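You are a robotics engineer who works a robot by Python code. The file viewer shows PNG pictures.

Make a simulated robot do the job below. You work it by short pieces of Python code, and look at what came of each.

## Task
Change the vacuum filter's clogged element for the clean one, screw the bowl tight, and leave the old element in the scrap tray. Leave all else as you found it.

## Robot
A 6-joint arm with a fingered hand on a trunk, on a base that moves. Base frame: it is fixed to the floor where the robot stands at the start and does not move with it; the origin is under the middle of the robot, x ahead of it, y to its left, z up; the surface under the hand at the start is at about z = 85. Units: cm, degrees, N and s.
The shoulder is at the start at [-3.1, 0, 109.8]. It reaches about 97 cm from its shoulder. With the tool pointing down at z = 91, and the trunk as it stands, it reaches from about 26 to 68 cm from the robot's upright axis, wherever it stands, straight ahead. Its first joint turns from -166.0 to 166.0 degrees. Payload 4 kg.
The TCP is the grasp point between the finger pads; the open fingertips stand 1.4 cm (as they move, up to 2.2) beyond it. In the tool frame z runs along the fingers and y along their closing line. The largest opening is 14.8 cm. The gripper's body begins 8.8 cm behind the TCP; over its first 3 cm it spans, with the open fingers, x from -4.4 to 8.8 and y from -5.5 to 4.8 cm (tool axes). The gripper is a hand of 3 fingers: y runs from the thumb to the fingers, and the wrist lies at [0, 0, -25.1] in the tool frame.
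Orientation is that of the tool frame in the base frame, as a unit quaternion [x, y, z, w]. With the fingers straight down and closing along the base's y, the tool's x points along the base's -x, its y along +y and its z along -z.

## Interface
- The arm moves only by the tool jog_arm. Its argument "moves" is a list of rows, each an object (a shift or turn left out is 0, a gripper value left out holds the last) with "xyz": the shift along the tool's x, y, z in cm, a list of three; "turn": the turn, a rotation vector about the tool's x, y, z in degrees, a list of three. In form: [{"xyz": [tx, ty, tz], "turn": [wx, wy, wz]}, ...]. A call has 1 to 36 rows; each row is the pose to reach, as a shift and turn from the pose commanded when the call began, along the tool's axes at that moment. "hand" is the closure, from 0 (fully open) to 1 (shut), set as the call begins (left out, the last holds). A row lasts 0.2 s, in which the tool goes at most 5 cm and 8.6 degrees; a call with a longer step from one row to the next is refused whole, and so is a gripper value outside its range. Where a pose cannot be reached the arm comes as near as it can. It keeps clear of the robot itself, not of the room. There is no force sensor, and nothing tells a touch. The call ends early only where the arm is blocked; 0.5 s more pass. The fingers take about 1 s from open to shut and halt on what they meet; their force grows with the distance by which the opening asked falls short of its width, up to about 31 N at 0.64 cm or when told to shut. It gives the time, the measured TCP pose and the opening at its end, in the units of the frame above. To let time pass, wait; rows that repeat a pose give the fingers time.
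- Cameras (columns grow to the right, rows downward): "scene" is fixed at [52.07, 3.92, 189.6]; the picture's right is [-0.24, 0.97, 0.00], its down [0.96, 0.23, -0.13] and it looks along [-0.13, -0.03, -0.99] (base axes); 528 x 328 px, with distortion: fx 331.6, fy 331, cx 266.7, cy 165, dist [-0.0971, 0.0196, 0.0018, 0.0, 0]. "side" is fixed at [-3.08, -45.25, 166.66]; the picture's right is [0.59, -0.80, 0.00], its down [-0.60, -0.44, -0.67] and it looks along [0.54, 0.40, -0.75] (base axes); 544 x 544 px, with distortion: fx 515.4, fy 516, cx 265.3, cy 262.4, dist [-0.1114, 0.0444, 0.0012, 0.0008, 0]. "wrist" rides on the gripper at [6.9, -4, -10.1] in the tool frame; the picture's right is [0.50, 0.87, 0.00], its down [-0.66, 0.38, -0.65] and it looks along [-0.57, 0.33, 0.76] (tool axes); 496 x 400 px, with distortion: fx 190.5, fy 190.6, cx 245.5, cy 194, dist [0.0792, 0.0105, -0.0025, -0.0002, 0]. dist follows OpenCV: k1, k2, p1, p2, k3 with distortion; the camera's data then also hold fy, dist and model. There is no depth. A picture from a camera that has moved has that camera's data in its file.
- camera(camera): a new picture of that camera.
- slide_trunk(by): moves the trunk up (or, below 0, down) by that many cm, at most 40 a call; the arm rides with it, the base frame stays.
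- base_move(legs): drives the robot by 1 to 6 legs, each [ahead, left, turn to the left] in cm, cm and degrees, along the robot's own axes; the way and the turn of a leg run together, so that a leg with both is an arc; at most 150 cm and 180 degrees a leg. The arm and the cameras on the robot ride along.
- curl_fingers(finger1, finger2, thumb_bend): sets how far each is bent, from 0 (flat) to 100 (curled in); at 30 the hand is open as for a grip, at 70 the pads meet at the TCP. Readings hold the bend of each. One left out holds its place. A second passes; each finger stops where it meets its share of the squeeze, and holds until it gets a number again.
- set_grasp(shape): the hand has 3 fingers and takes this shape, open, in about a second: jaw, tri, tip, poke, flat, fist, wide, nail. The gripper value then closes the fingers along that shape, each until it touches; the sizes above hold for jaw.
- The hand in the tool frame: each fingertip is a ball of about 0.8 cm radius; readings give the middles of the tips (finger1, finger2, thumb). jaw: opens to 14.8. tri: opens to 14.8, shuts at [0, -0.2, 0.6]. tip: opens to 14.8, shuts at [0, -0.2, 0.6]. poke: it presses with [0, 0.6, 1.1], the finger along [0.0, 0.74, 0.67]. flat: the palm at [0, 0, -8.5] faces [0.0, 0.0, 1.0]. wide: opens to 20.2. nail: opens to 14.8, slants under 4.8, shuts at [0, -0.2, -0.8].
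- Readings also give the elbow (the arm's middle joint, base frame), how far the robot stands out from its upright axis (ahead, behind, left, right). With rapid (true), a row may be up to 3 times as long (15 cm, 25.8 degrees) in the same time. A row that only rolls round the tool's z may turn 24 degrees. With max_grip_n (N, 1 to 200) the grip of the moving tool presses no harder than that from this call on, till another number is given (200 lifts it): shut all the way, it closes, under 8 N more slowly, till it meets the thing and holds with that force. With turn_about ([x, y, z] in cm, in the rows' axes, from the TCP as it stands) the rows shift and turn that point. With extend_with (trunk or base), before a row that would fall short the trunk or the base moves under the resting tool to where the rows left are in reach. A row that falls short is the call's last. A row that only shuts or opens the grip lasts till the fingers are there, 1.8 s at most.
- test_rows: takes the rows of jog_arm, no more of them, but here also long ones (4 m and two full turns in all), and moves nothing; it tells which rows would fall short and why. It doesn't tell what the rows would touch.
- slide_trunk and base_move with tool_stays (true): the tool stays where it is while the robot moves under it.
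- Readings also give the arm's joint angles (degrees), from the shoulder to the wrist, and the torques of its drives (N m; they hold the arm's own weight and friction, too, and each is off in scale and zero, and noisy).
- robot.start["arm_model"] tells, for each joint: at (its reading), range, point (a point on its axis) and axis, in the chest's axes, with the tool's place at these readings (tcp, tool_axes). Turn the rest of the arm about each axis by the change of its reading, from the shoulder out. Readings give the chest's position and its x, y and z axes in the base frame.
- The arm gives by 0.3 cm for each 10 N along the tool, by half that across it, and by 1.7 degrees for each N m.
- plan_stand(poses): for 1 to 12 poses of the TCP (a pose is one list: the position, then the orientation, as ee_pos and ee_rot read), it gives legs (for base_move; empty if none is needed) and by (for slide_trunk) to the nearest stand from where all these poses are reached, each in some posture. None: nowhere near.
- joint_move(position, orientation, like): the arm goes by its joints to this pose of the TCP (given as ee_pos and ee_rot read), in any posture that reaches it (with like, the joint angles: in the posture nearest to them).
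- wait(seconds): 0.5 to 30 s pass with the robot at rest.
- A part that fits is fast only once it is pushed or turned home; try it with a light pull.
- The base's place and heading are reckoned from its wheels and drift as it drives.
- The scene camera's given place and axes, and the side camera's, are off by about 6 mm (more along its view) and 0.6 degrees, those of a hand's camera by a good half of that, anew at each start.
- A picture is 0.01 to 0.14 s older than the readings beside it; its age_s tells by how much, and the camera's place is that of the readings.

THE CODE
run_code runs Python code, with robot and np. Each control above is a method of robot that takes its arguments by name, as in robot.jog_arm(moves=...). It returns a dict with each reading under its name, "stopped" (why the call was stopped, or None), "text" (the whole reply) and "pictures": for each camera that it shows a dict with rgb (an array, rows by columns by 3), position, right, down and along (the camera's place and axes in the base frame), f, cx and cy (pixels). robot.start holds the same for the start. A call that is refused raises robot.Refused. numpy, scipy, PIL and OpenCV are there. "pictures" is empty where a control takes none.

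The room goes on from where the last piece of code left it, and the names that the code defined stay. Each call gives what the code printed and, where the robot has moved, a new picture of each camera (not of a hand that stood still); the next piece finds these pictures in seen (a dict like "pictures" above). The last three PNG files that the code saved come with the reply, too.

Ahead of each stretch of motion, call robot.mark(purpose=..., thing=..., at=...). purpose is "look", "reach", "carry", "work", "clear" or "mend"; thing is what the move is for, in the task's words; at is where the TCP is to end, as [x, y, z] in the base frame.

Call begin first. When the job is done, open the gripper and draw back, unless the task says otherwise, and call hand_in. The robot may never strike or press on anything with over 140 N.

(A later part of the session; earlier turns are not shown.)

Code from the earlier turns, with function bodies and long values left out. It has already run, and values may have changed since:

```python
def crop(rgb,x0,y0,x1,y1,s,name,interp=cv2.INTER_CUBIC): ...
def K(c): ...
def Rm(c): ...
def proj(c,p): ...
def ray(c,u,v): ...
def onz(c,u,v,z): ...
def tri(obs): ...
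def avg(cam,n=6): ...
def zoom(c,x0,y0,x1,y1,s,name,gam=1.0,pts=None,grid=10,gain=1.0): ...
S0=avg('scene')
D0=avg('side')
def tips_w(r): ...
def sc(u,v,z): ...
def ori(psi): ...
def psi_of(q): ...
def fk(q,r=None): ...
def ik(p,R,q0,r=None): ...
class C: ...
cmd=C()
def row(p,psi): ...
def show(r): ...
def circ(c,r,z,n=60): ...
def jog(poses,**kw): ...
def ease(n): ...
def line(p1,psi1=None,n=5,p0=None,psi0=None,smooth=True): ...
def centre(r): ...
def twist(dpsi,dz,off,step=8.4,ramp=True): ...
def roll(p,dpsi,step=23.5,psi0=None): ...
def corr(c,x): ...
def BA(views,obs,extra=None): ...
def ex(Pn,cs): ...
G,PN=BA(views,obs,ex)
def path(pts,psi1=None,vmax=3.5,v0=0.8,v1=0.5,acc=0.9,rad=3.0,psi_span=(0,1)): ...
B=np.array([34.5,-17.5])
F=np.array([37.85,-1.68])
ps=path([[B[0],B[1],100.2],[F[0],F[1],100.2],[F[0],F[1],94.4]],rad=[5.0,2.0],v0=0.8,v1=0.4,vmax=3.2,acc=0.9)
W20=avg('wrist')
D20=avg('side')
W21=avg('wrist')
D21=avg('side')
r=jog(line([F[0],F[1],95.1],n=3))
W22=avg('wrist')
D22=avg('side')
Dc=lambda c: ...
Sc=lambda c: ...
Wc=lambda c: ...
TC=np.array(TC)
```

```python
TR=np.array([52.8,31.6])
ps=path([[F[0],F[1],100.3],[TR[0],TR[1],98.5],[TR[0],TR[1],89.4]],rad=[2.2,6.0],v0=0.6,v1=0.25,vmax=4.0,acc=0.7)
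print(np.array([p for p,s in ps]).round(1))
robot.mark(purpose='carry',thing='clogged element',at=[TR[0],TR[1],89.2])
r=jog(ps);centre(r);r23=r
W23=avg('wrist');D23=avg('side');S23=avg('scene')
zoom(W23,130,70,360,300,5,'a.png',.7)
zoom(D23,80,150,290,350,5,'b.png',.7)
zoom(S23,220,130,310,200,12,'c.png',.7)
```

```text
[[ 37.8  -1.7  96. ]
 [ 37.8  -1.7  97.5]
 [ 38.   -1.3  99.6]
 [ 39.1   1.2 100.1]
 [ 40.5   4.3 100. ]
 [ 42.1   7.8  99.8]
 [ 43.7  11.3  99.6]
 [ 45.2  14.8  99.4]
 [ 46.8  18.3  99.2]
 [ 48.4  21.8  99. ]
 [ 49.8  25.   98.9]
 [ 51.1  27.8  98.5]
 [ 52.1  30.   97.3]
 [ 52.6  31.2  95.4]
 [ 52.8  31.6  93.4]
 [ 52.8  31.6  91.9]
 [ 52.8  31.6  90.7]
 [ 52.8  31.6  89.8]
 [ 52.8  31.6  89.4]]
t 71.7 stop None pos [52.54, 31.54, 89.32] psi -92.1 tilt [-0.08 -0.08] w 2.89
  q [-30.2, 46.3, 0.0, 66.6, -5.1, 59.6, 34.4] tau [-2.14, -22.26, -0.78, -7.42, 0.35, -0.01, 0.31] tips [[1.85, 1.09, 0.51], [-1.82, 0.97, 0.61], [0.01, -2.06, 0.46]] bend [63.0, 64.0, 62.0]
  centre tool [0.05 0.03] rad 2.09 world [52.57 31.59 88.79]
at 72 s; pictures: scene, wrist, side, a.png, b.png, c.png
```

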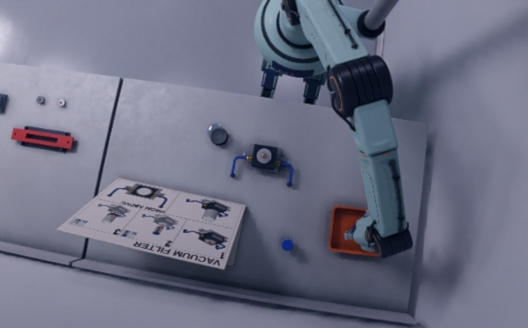

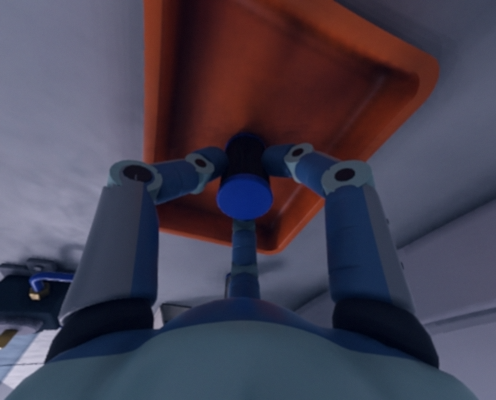

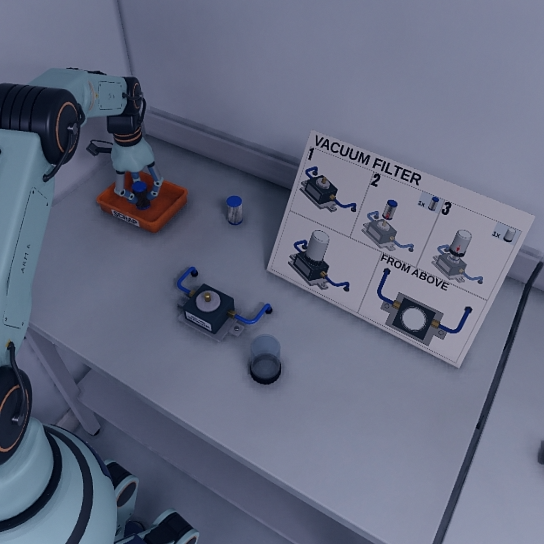

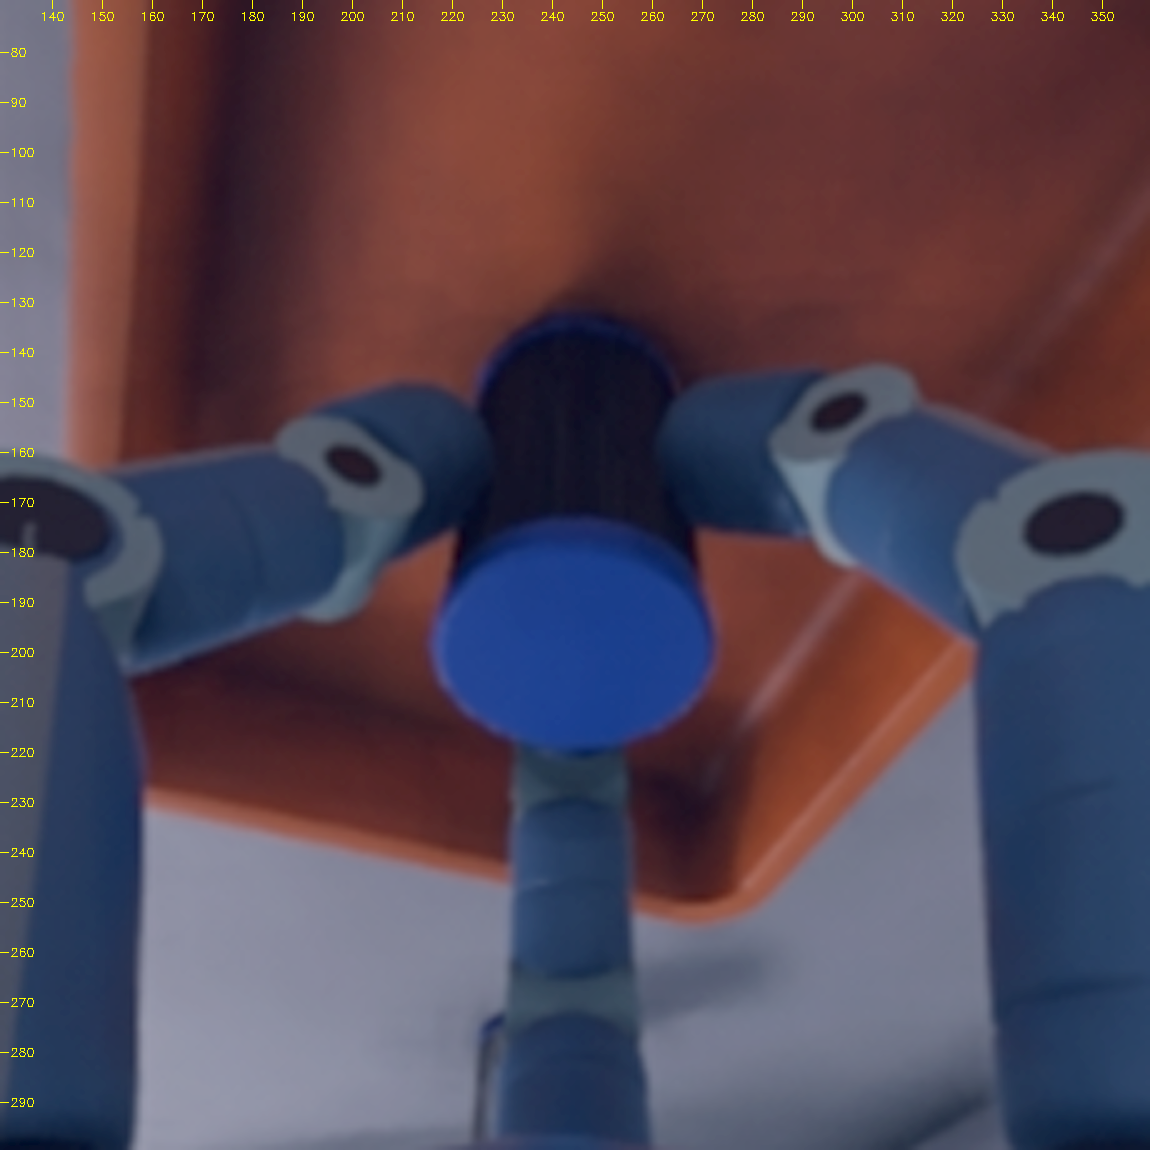

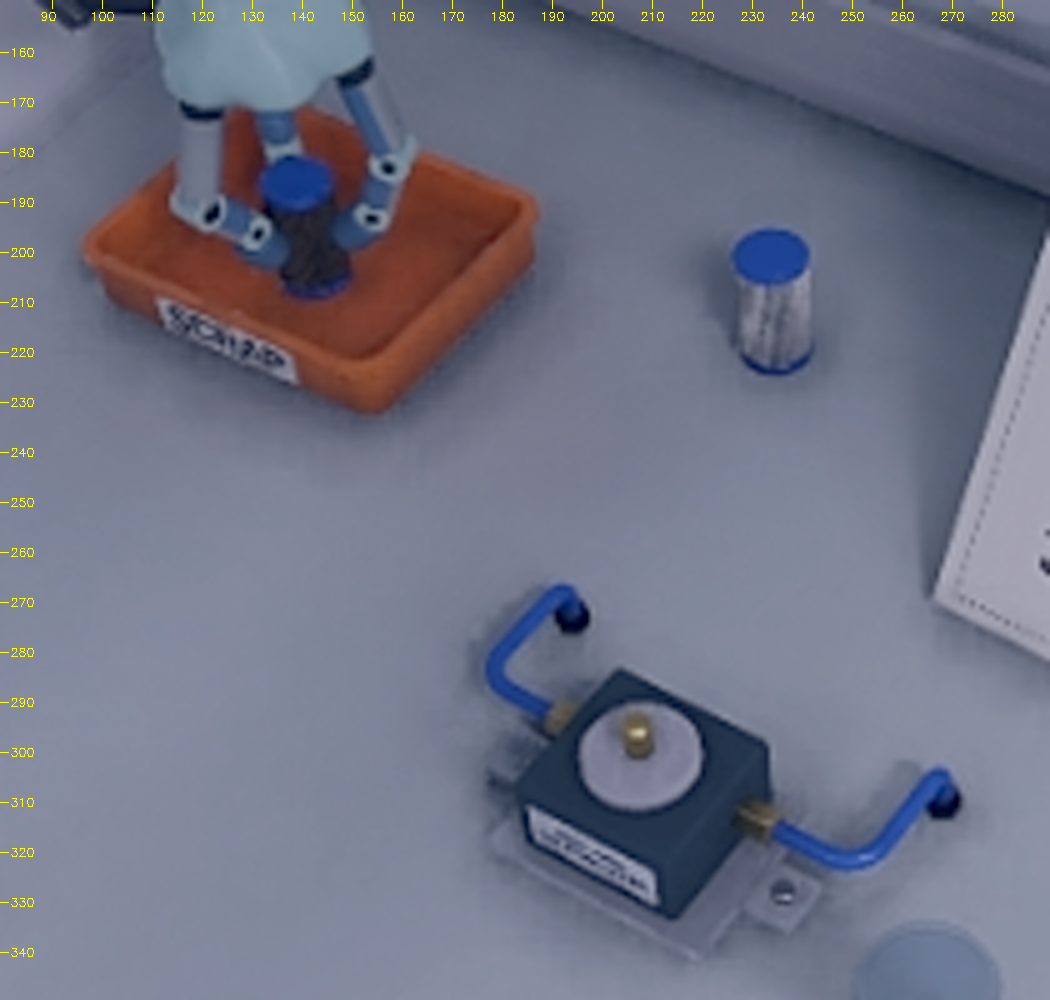

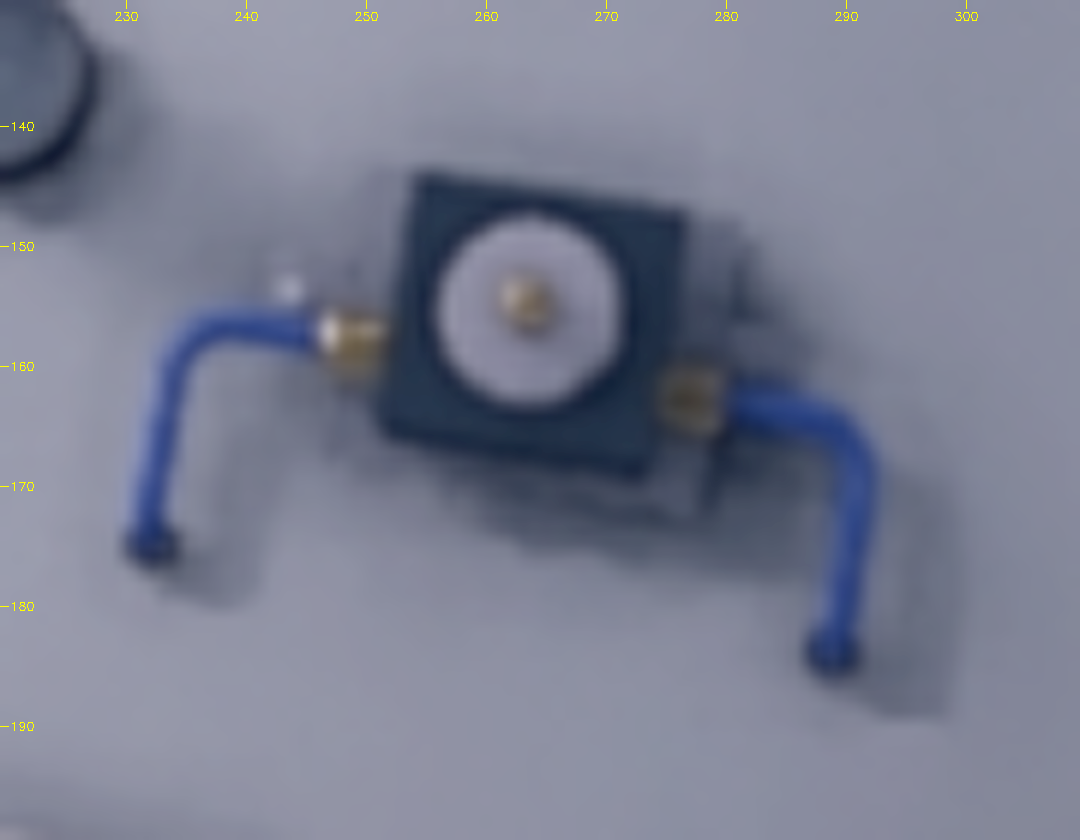

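```python
r=jog(line([TR[0],TR[1],89.15],n=1));r24=r
robot.mark(purpose='clear',thing='clogged element',at=[TR[0],TR[1],95])
r=jog([(cmd.p.copy(),cmd.psi)],hand=0.56)
N=np.array([61.85,11.35])
robot.mark(purpose='reach',thing='clean element',at=[N[0],N[1],88.95])
ps=path([[TR[0],TR[1],95.6],[N[0]+0.1,N[1],95.6],[N[0]+0.1,N[1],93.2]],rad=[2.5,2.0],v0=0.8,v1=0.5,vmax=3.8,acc=0.9)
print(np.array([p for p,s in ps]).round(1))
r=jog(ps);r25=r
W25=avg('wrist');D25=avg('side');S25=avg('scene')
zoom(W25,180,90,310,220,7,'a.png',.7,pts=proj(Wc(W25),np.vstack([circ(N,1.68,90.6),circ(N,1.68,84.75)])))
zoom(D25,80,130,290,280,5,'b.png',.7)
```

```text
t 72.2 stop None pos [52.55, 31.55, 89.28] psi -91.9 tilt [-0.16  0.  ] w 2.89
  q [-30.2, 46.4, 0.0, 66.6, -5.1, 59.5, 34.4] tau [-2.03, -19.87, -0.71, -7.18, 0.25, 0.12, 0.34] tips [[1.85, 1.09, 0.51], [-1.82, 0.97, 0.61], [0.01, -2.06, 0.46]] bend [63.0, 64.0, 62.0]
t 73.4 stop None pos [52.73, 31.7, 89.24] psi -91.9 tilt [-0.16  0.  ] w 6.58
  q [-30.2, 46.4, 0.0, 66.7, -5.1, 59.5, 34.4] tau [-2.13, -22.04, -0.58, -7.86, 0.34, 0.09, 0.31] tips [[3.47, 1.99, 0.57], [-3.54, 1.92, 0.65], [-0.03, -3.98, 0.48]] bend [52.0, 53.0, 52.0]
[[52.8 31.6 90.4]
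 [52.8 31.6 92.4]
 [53.1 30.9 95.1]
 [54.6 27.7 95.6]
 [56.1 24.3 95.6]
 [57.6 20.9 95.6]
 [59.  17.9 95.6]
 [60.1 15.4 95.6]
 [61.1 13.3 95.6]
 [61.7 11.8 95.1]
 [61.9 11.4 93.9]
 [62.  11.4 93.2]]
t 76.3 stop None pos [61.89, 11.28, 93.15] psi -91.9 tilt [-0.16  0.  ] w 6.6
  q [-10.2, 45.9, 0.0, 58.6, -1.7, 66.8, 12.6] tau [-1.22, -22.1, -0.77, -7.97, 0.27, 0.01, 0.33] tips [[3.47, 1.99, 0.57], [-3.54, 1.92, 0.65], [-0.03, -3.98, 0.48]] bend [52.0, 52.0, 52.0]
at 76 s; pictures: scene, wrist, side, a.png, b.png
```

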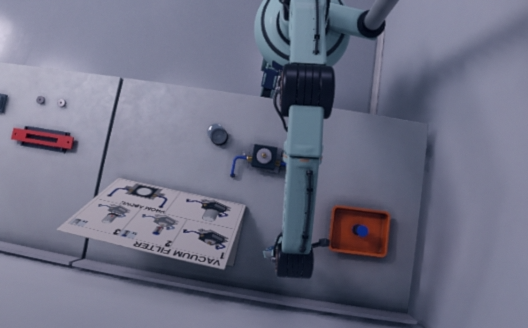

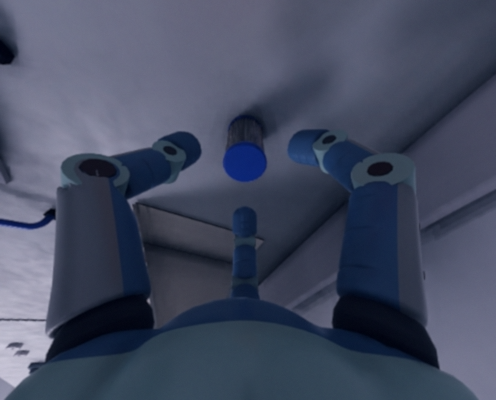

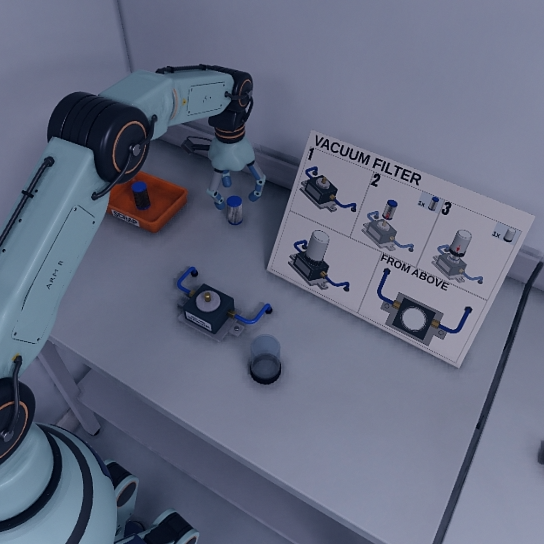

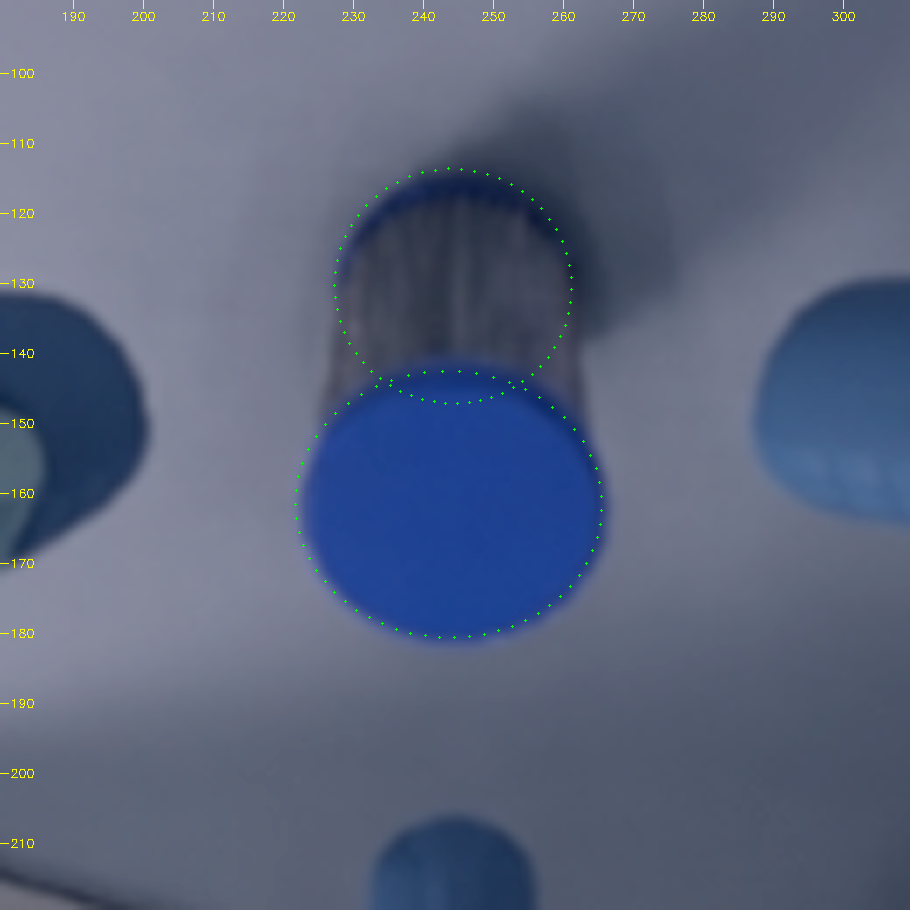

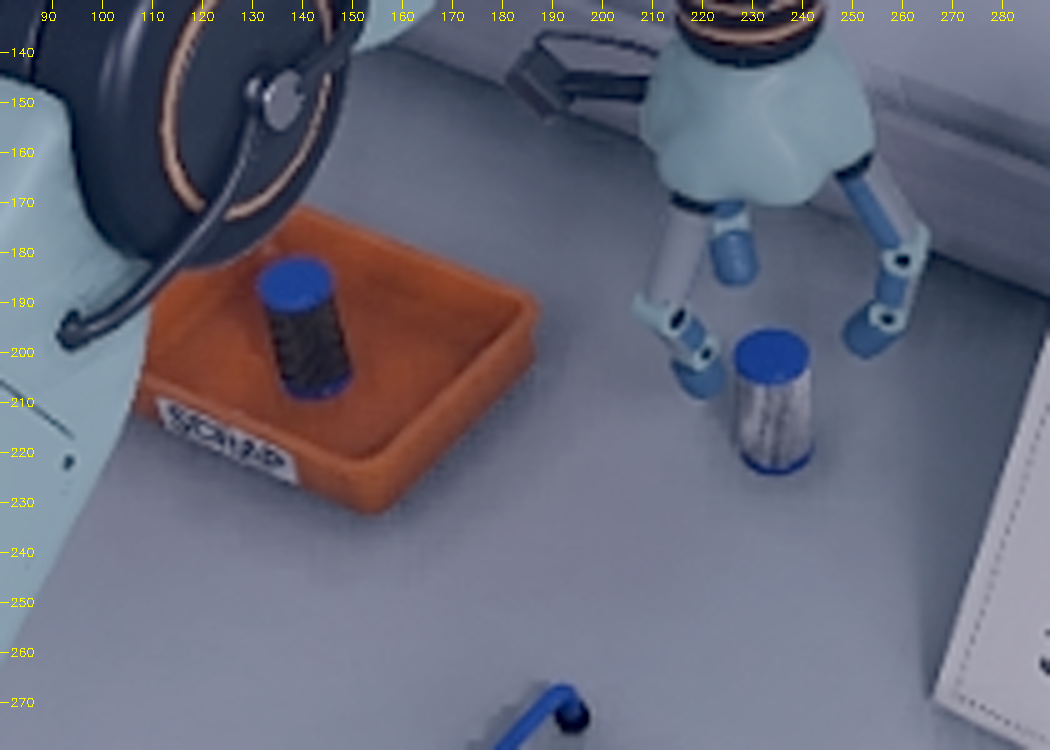

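```python
c=Wc(W25);uv=proj(c,[N[0],N[1],90.6])[0]
N2=onz(c,uv[0]+0.7,uv[1]+1.0,90.6);print(N2)
tgt=np.array([N2[0]+0.05,N2[1]+0.05,88.98])
r=jog(line(tgt,n=4));r26=r
W26=avg('wrist')
r=jog([(cmd.p.copy(),cmd.psi)],hand=1.0,max_grip_n=25);centre(r);r27=r
W27=avg('wrist');D27=avg('side')
zoom(W26,180,100,310,230,7,'a.png',.7)
zoom(W27,180,100,310,230,7,'b.png',.7)
zoom(D27,200,160,280,240,10,'c.png',.7)
```

```text
[61.93816275 11.29774078 90.6       ]
t 77.5 stop None pos [61.78, 11.15, 88.78] psi -91.9 tilt [-0.16  0.  ] w 6.6
  q [-9.9, 48.8, 0.0, 60.5, -1.7, 62.2, 12.5] tau [-0.59, -22.74, -0.82, -7.77, 0.42, 0.04, 0.29] tips [[3.47, 1.99, 0.57], [-3.54, 1.92, 0.65], [-0.03, -3.98, 0.48]] bend [52.0, 52.0, 52.0]
t 79.8 stop None pos [61.79, 11.16, 88.8] psi -91.9 tilt [-0.16  0.  ] w 2.84
  q [-9.9, 48.7, 0.0, 60.5, -1.7, 62.1, 12.5] tau [-0.87, -22.23, -0.56, -7.98, 0.31, 0.11, 0.27] tips [[1.89, 1.11, 0.56], [-1.68, 1.05, 0.44], [0.02, -2.0, 0.48]] bend [63.0, 64.0, 63.0]
  centre tool [0.12 0.06] rad 2.06 world [61.85 11.28 88.31]
at 80 s; pictures: scene, wrist, side, a.png, b.png, c.png
```

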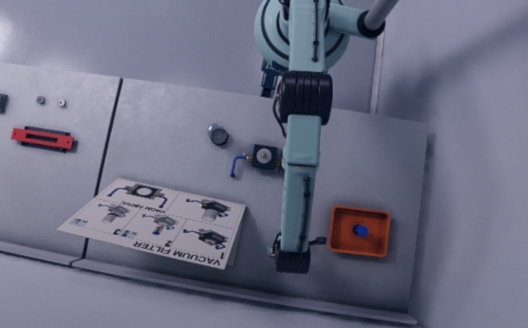

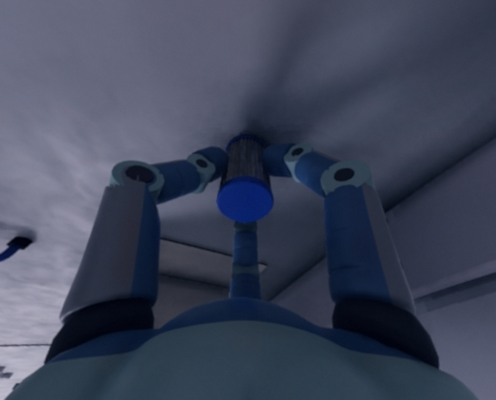

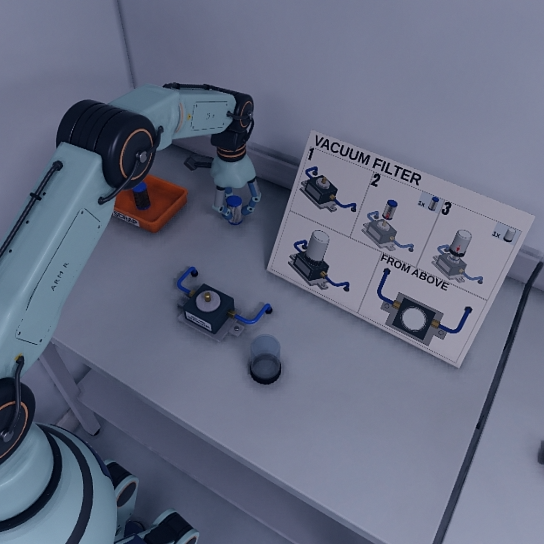

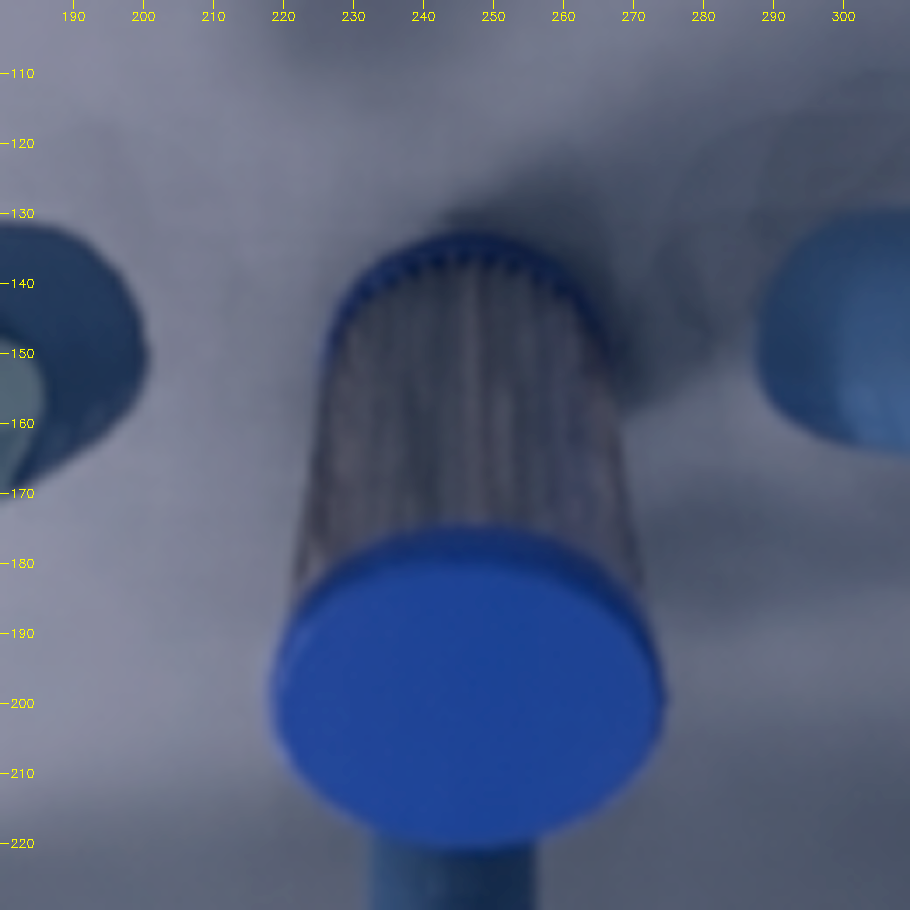

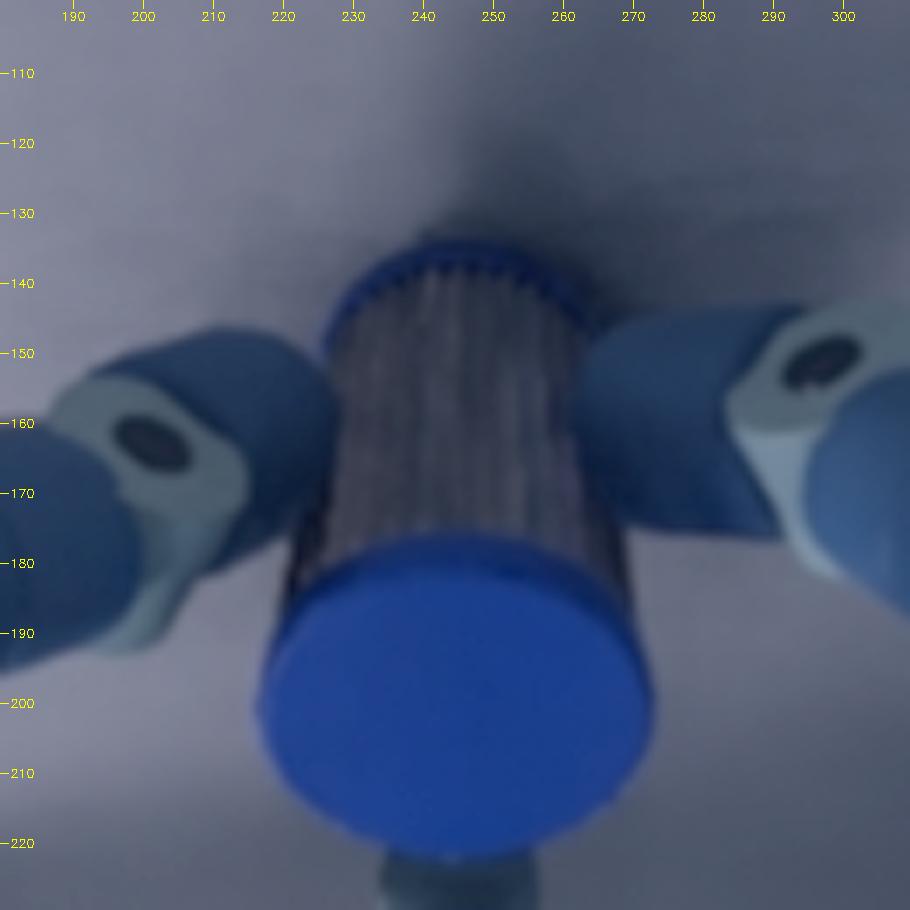

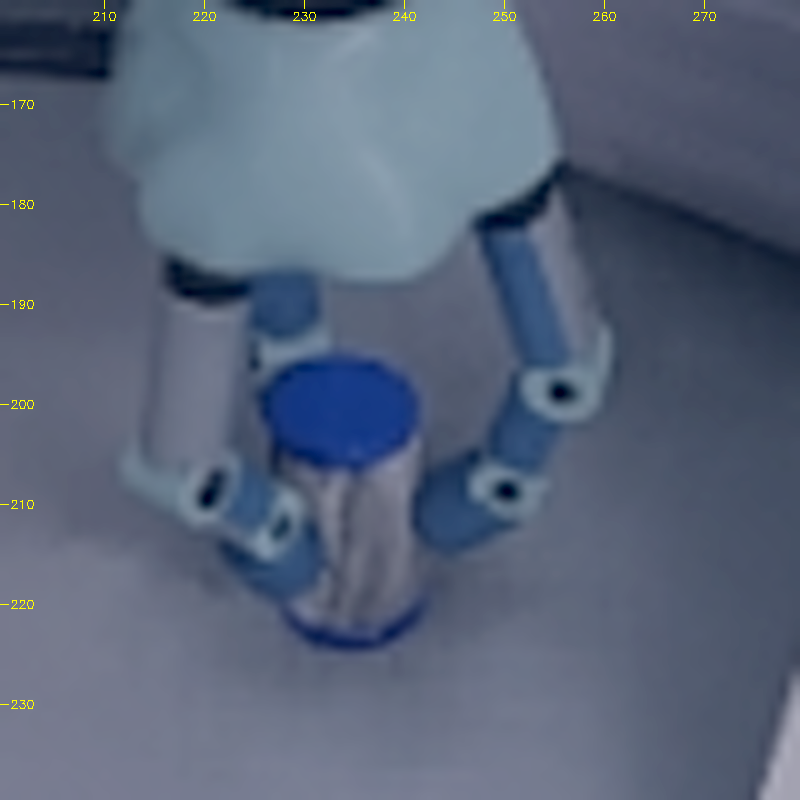

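```python
ps=path([[cmd.p[0],cmd.p[1],98.6],[F[0],F[1],98.6],[F[0],F[1],96.9]],rad=[7.0,2.0],v0=0.6,v1=0.3,vmax=3.8,acc=0.7)
print(np.array([p for p,s in ps]).round(1))
robot.mark(purpose='carry',thing='clean element',at=[F[0],F[1],94.15])
r=jog(ps);centre(r);r28=r
W28=avg('wrist');D28=avg('side')
pts=np.vstack([circ(F,2.3,90.2),circ(F,2.3,89.1)])
zoom(W28,180,100,310,230,7,'a.png',.7,pts=proj(Wc(W28),pts))
zoom(W21,180,100,310,230,7,'b.png',.7,pts=proj(Wc(W21),pts))
zoom(D28,170,245,250,325,12,'c.png',.7,pts=proj(Dc(D28),np.vstack([circ(F,1.68,r['ee_pos'][2]+1.86,30),circ(F,1.68,r['ee_pos'][2]-4.0,30)])))
```

```text
[[62.  11.3 89.9]
 [62.  11.3 91.4]
 [61.9 11.3 93.5]
 [61.  10.8 96. ]
 [58.8  9.6 98.1]
 [55.7  7.9 98.6]
 [52.5  6.2 98.6]
 [49.5  4.6 98.6]
 [46.8  3.1 98.6]
 [44.4  1.8 98.6]
 [42.3  0.7 98.6]
 [40.6 -0.2 98.6]
 [39.2 -1.  98.6]
 [38.2 -1.5 98.1]
 [37.9 -1.7 97.4]
 [37.8 -1.7 96.9]]
t 83.5 stop None pos [37.99, -1.67, 96.86] psi -91.9 tilt [-0.16  0.  ] w 2.84
  q [2.5, 8.2, 0.0, 119.7, 0.5, 43.4, -0.9] tau [-0.37, -12.82, -0.74, -6.51, 0.27, 0.06, 0.35] tips [[1.82, 1.13, 0.52], [-1.84, 1.0, 0.54], [0.02, -2.0, 0.48]] bend [63.0, 64.0, 63.0]
  centre tool [0.02 0.08] rad 2.08 world [38.07 -1.65 96.35]
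at 84 s; pictures: scene, wrist, side, a.png, b.png, c.png
```

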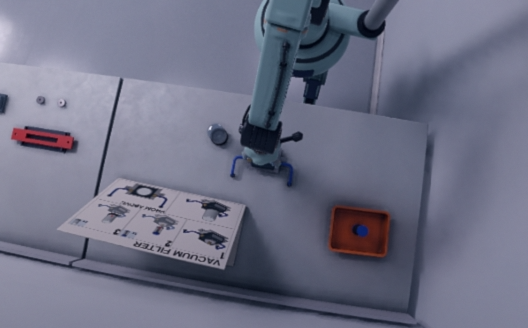

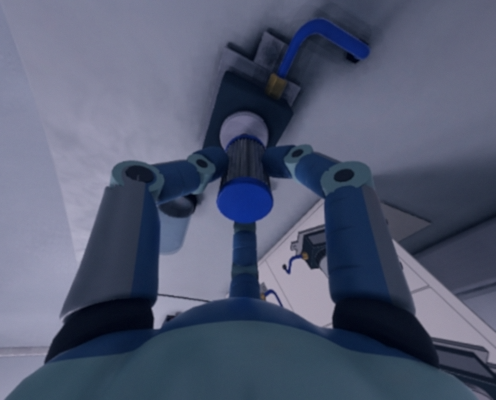

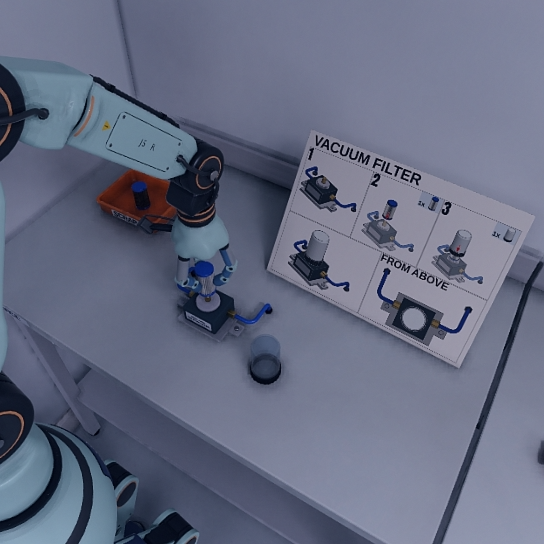

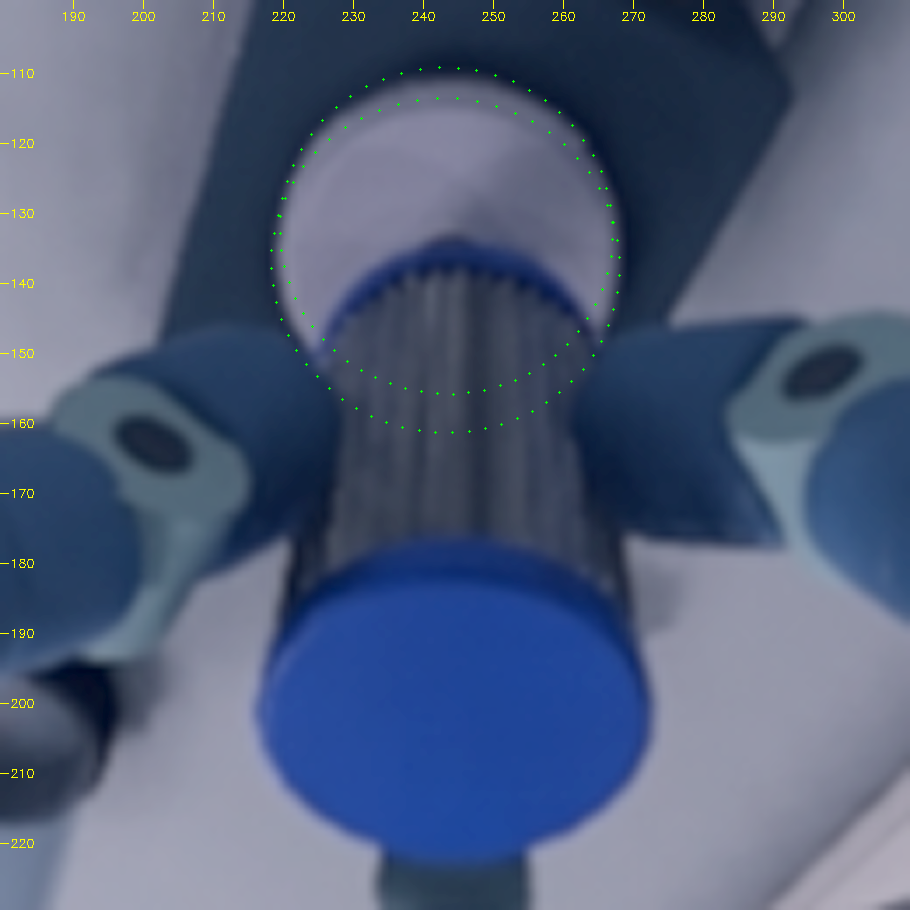

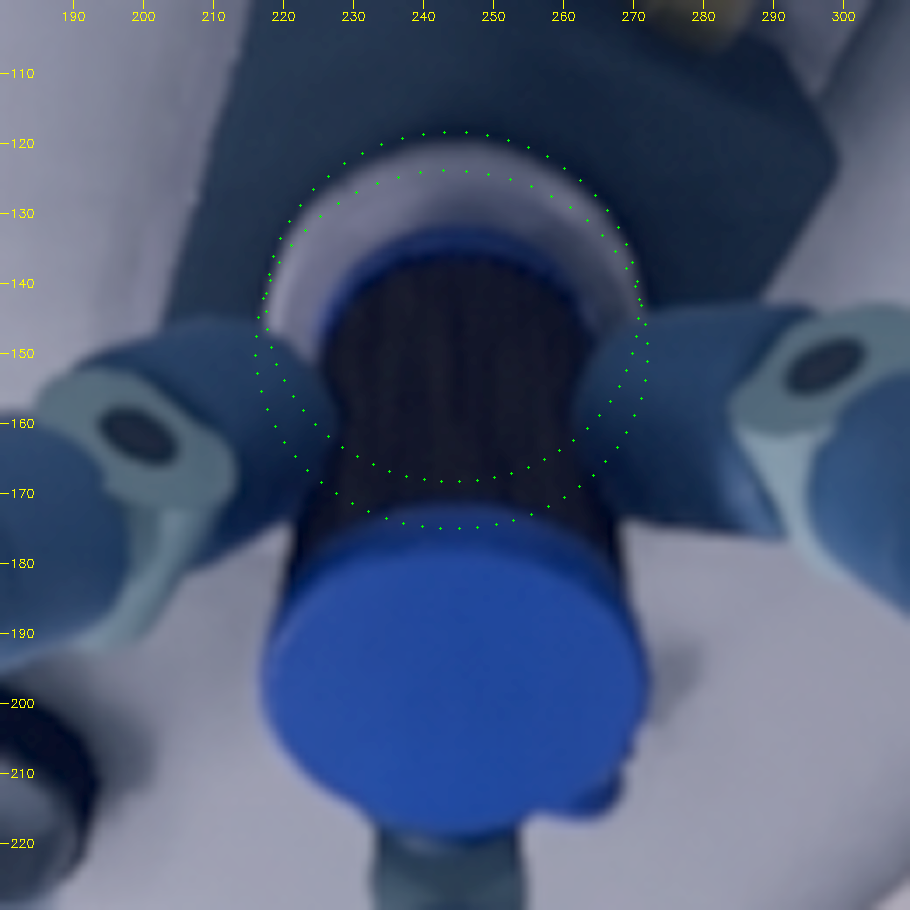

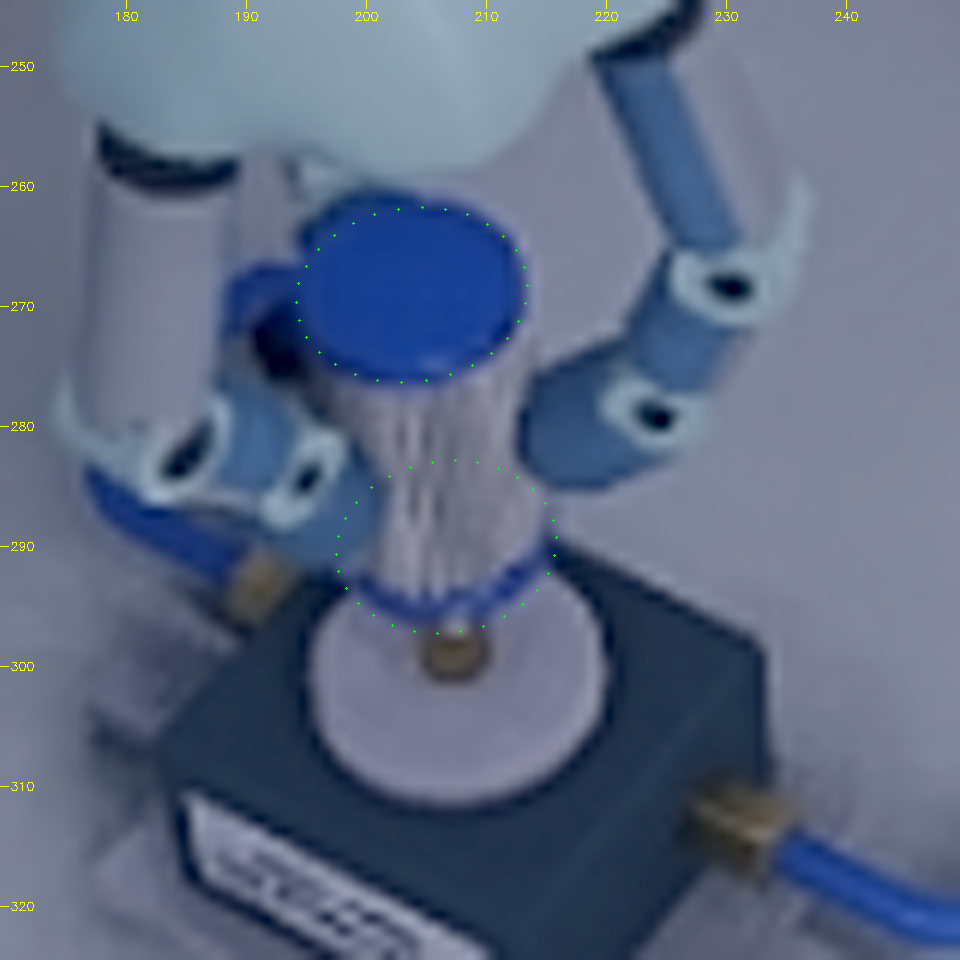

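```python
F2=F+[-0.06,-0.03]
robot.mark(purpose='work',thing='clean element',at=[F2[0],F2[1],94.15])
r=jog(line([F2[0],F2[1],95.1],n=4));centre(r);r29=r
W29=avg('wrist');D29=avg('side')
zoom(W29,180,100,310,230,7,'a.png',.7)
zoom(D29,170,245,250,325,12,'c.png',.7)
```

```text
t 84.7 stop None pos [37.8, -1.65, 95.1] psi -91.9 tilt [-0.16  0.  ] w 2.84
  q [2.5, 10.1, 0.0, 120.7, 0.5, 40.5, -1.0] tau [-0.16, -12.1, -0.58, -6.4, 0.3, -0.04, 0.29] tips [[1.82, 1.13, 0.52], [-1.75, 0.95, 0.55], [0.02, -2.0, 0.48]] bend [63.0, 64.0, 63.0]
  centre tool [0.09 0.05] rad 2.05 world [37.85 -1.57 94.58]
at 85 s; pictures: scene, wrist, side, a.png, c.png
```

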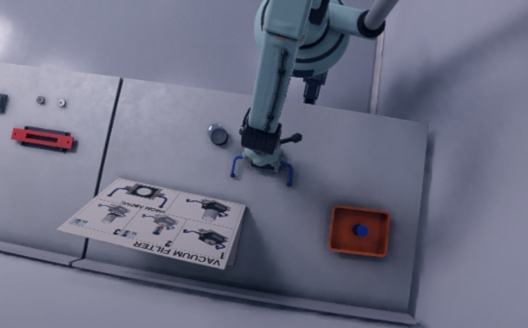

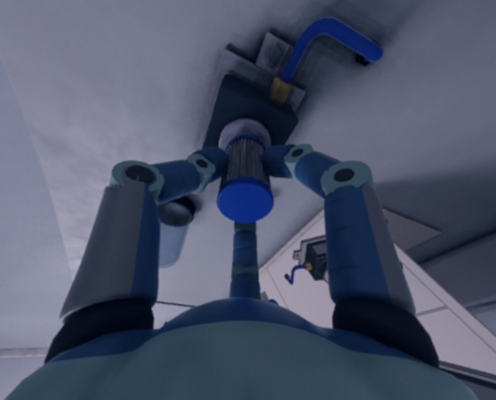

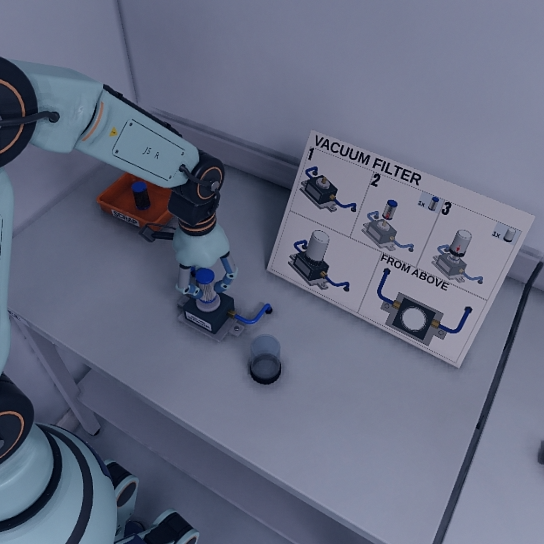

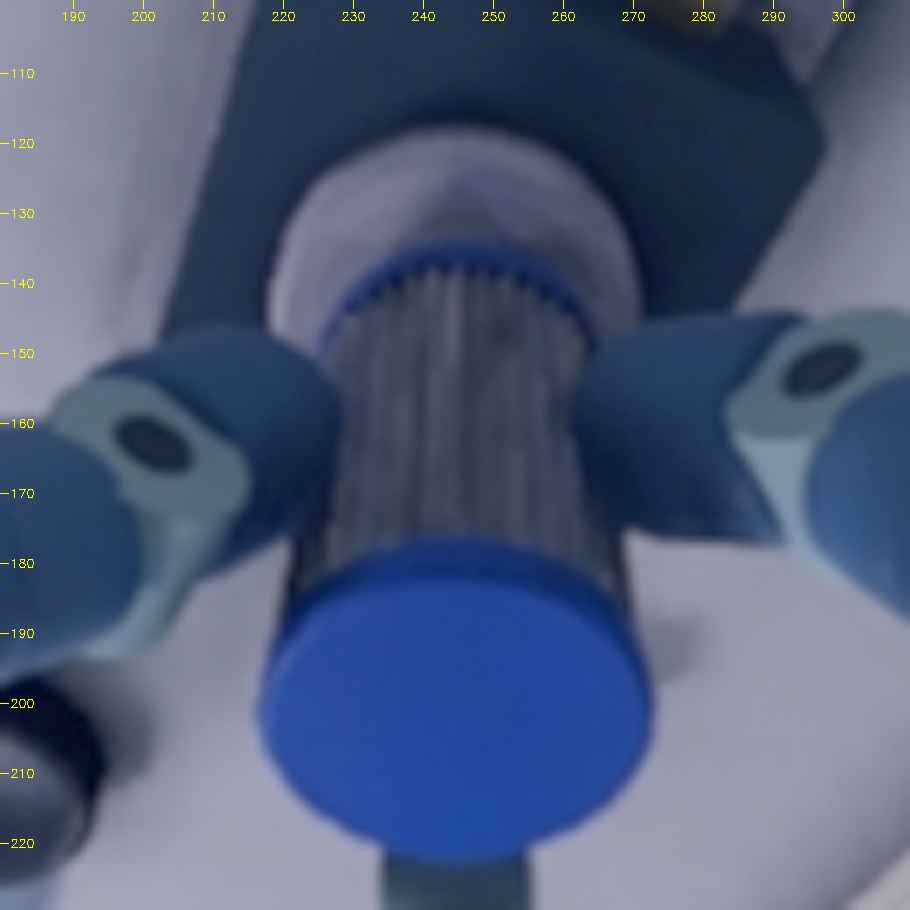

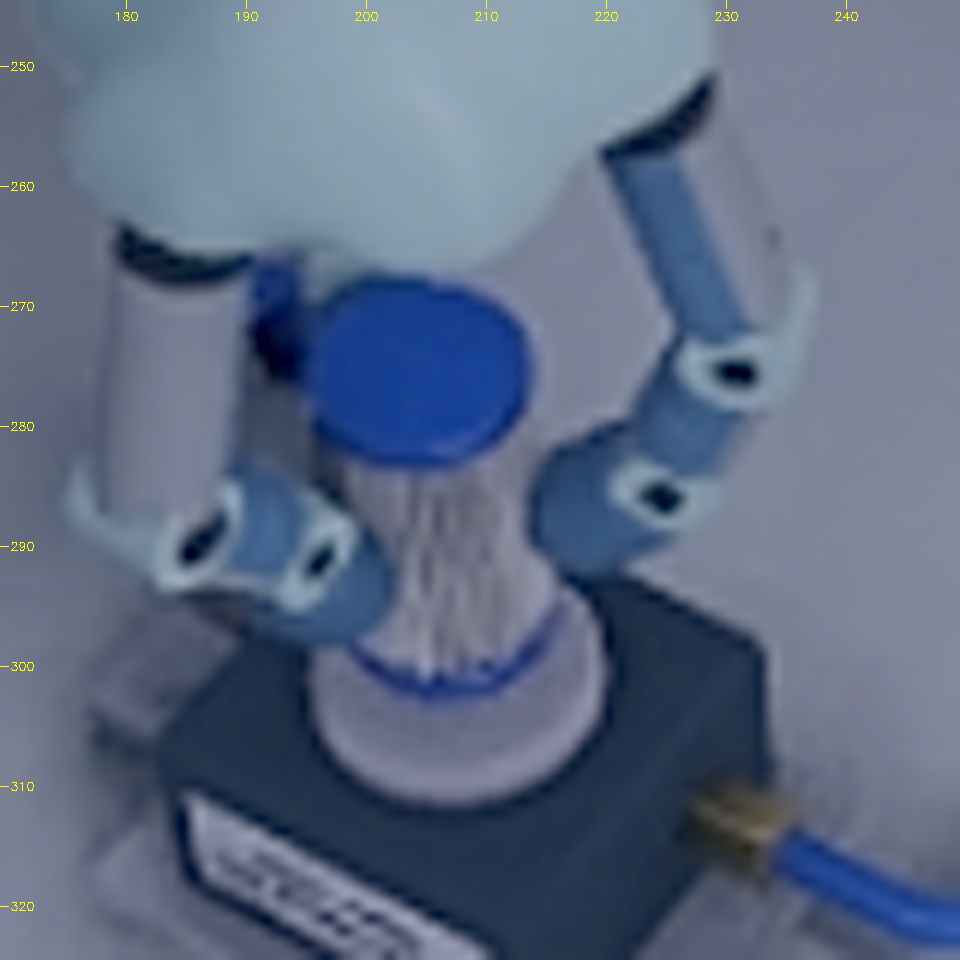

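```python
r=jog(line([F2[0],F2[1],93.72],n=4));centre(r);r30=r
W30=avg('wrist');D30=avg('side')
zoom(W30,180,100,310,230,7,'a.png',.7)
zoom(D30,170,245,250,325,12,'b.png',.7)
zoom(D21,170,245,250,325,12,'c.png',.7)
```

```text
t 85.7 stop None pos [37.82, -1.74, 93.98] psi -91.9 tilt [-0.08 -0.08] w 2.88
  q [2.4, 11.2, 0.0, 121.3, 0.5, 38.7, -0.9] tau [-1.04, -8.85, -0.75, -3.52, 0.52, 0.11, 0.34] tips [[1.82, 1.13, 0.52], [-1.76, 1.09, 0.54], [0.02, -2.0, 0.48]] bend [63.0, 64.0, 62.0]
  centre tool [0.04 0.07] rad 2.07 world [37.89 -1.7  93.47]
at 86 s; pictures: scene, wrist, side, a.png, b.png, c.png
```

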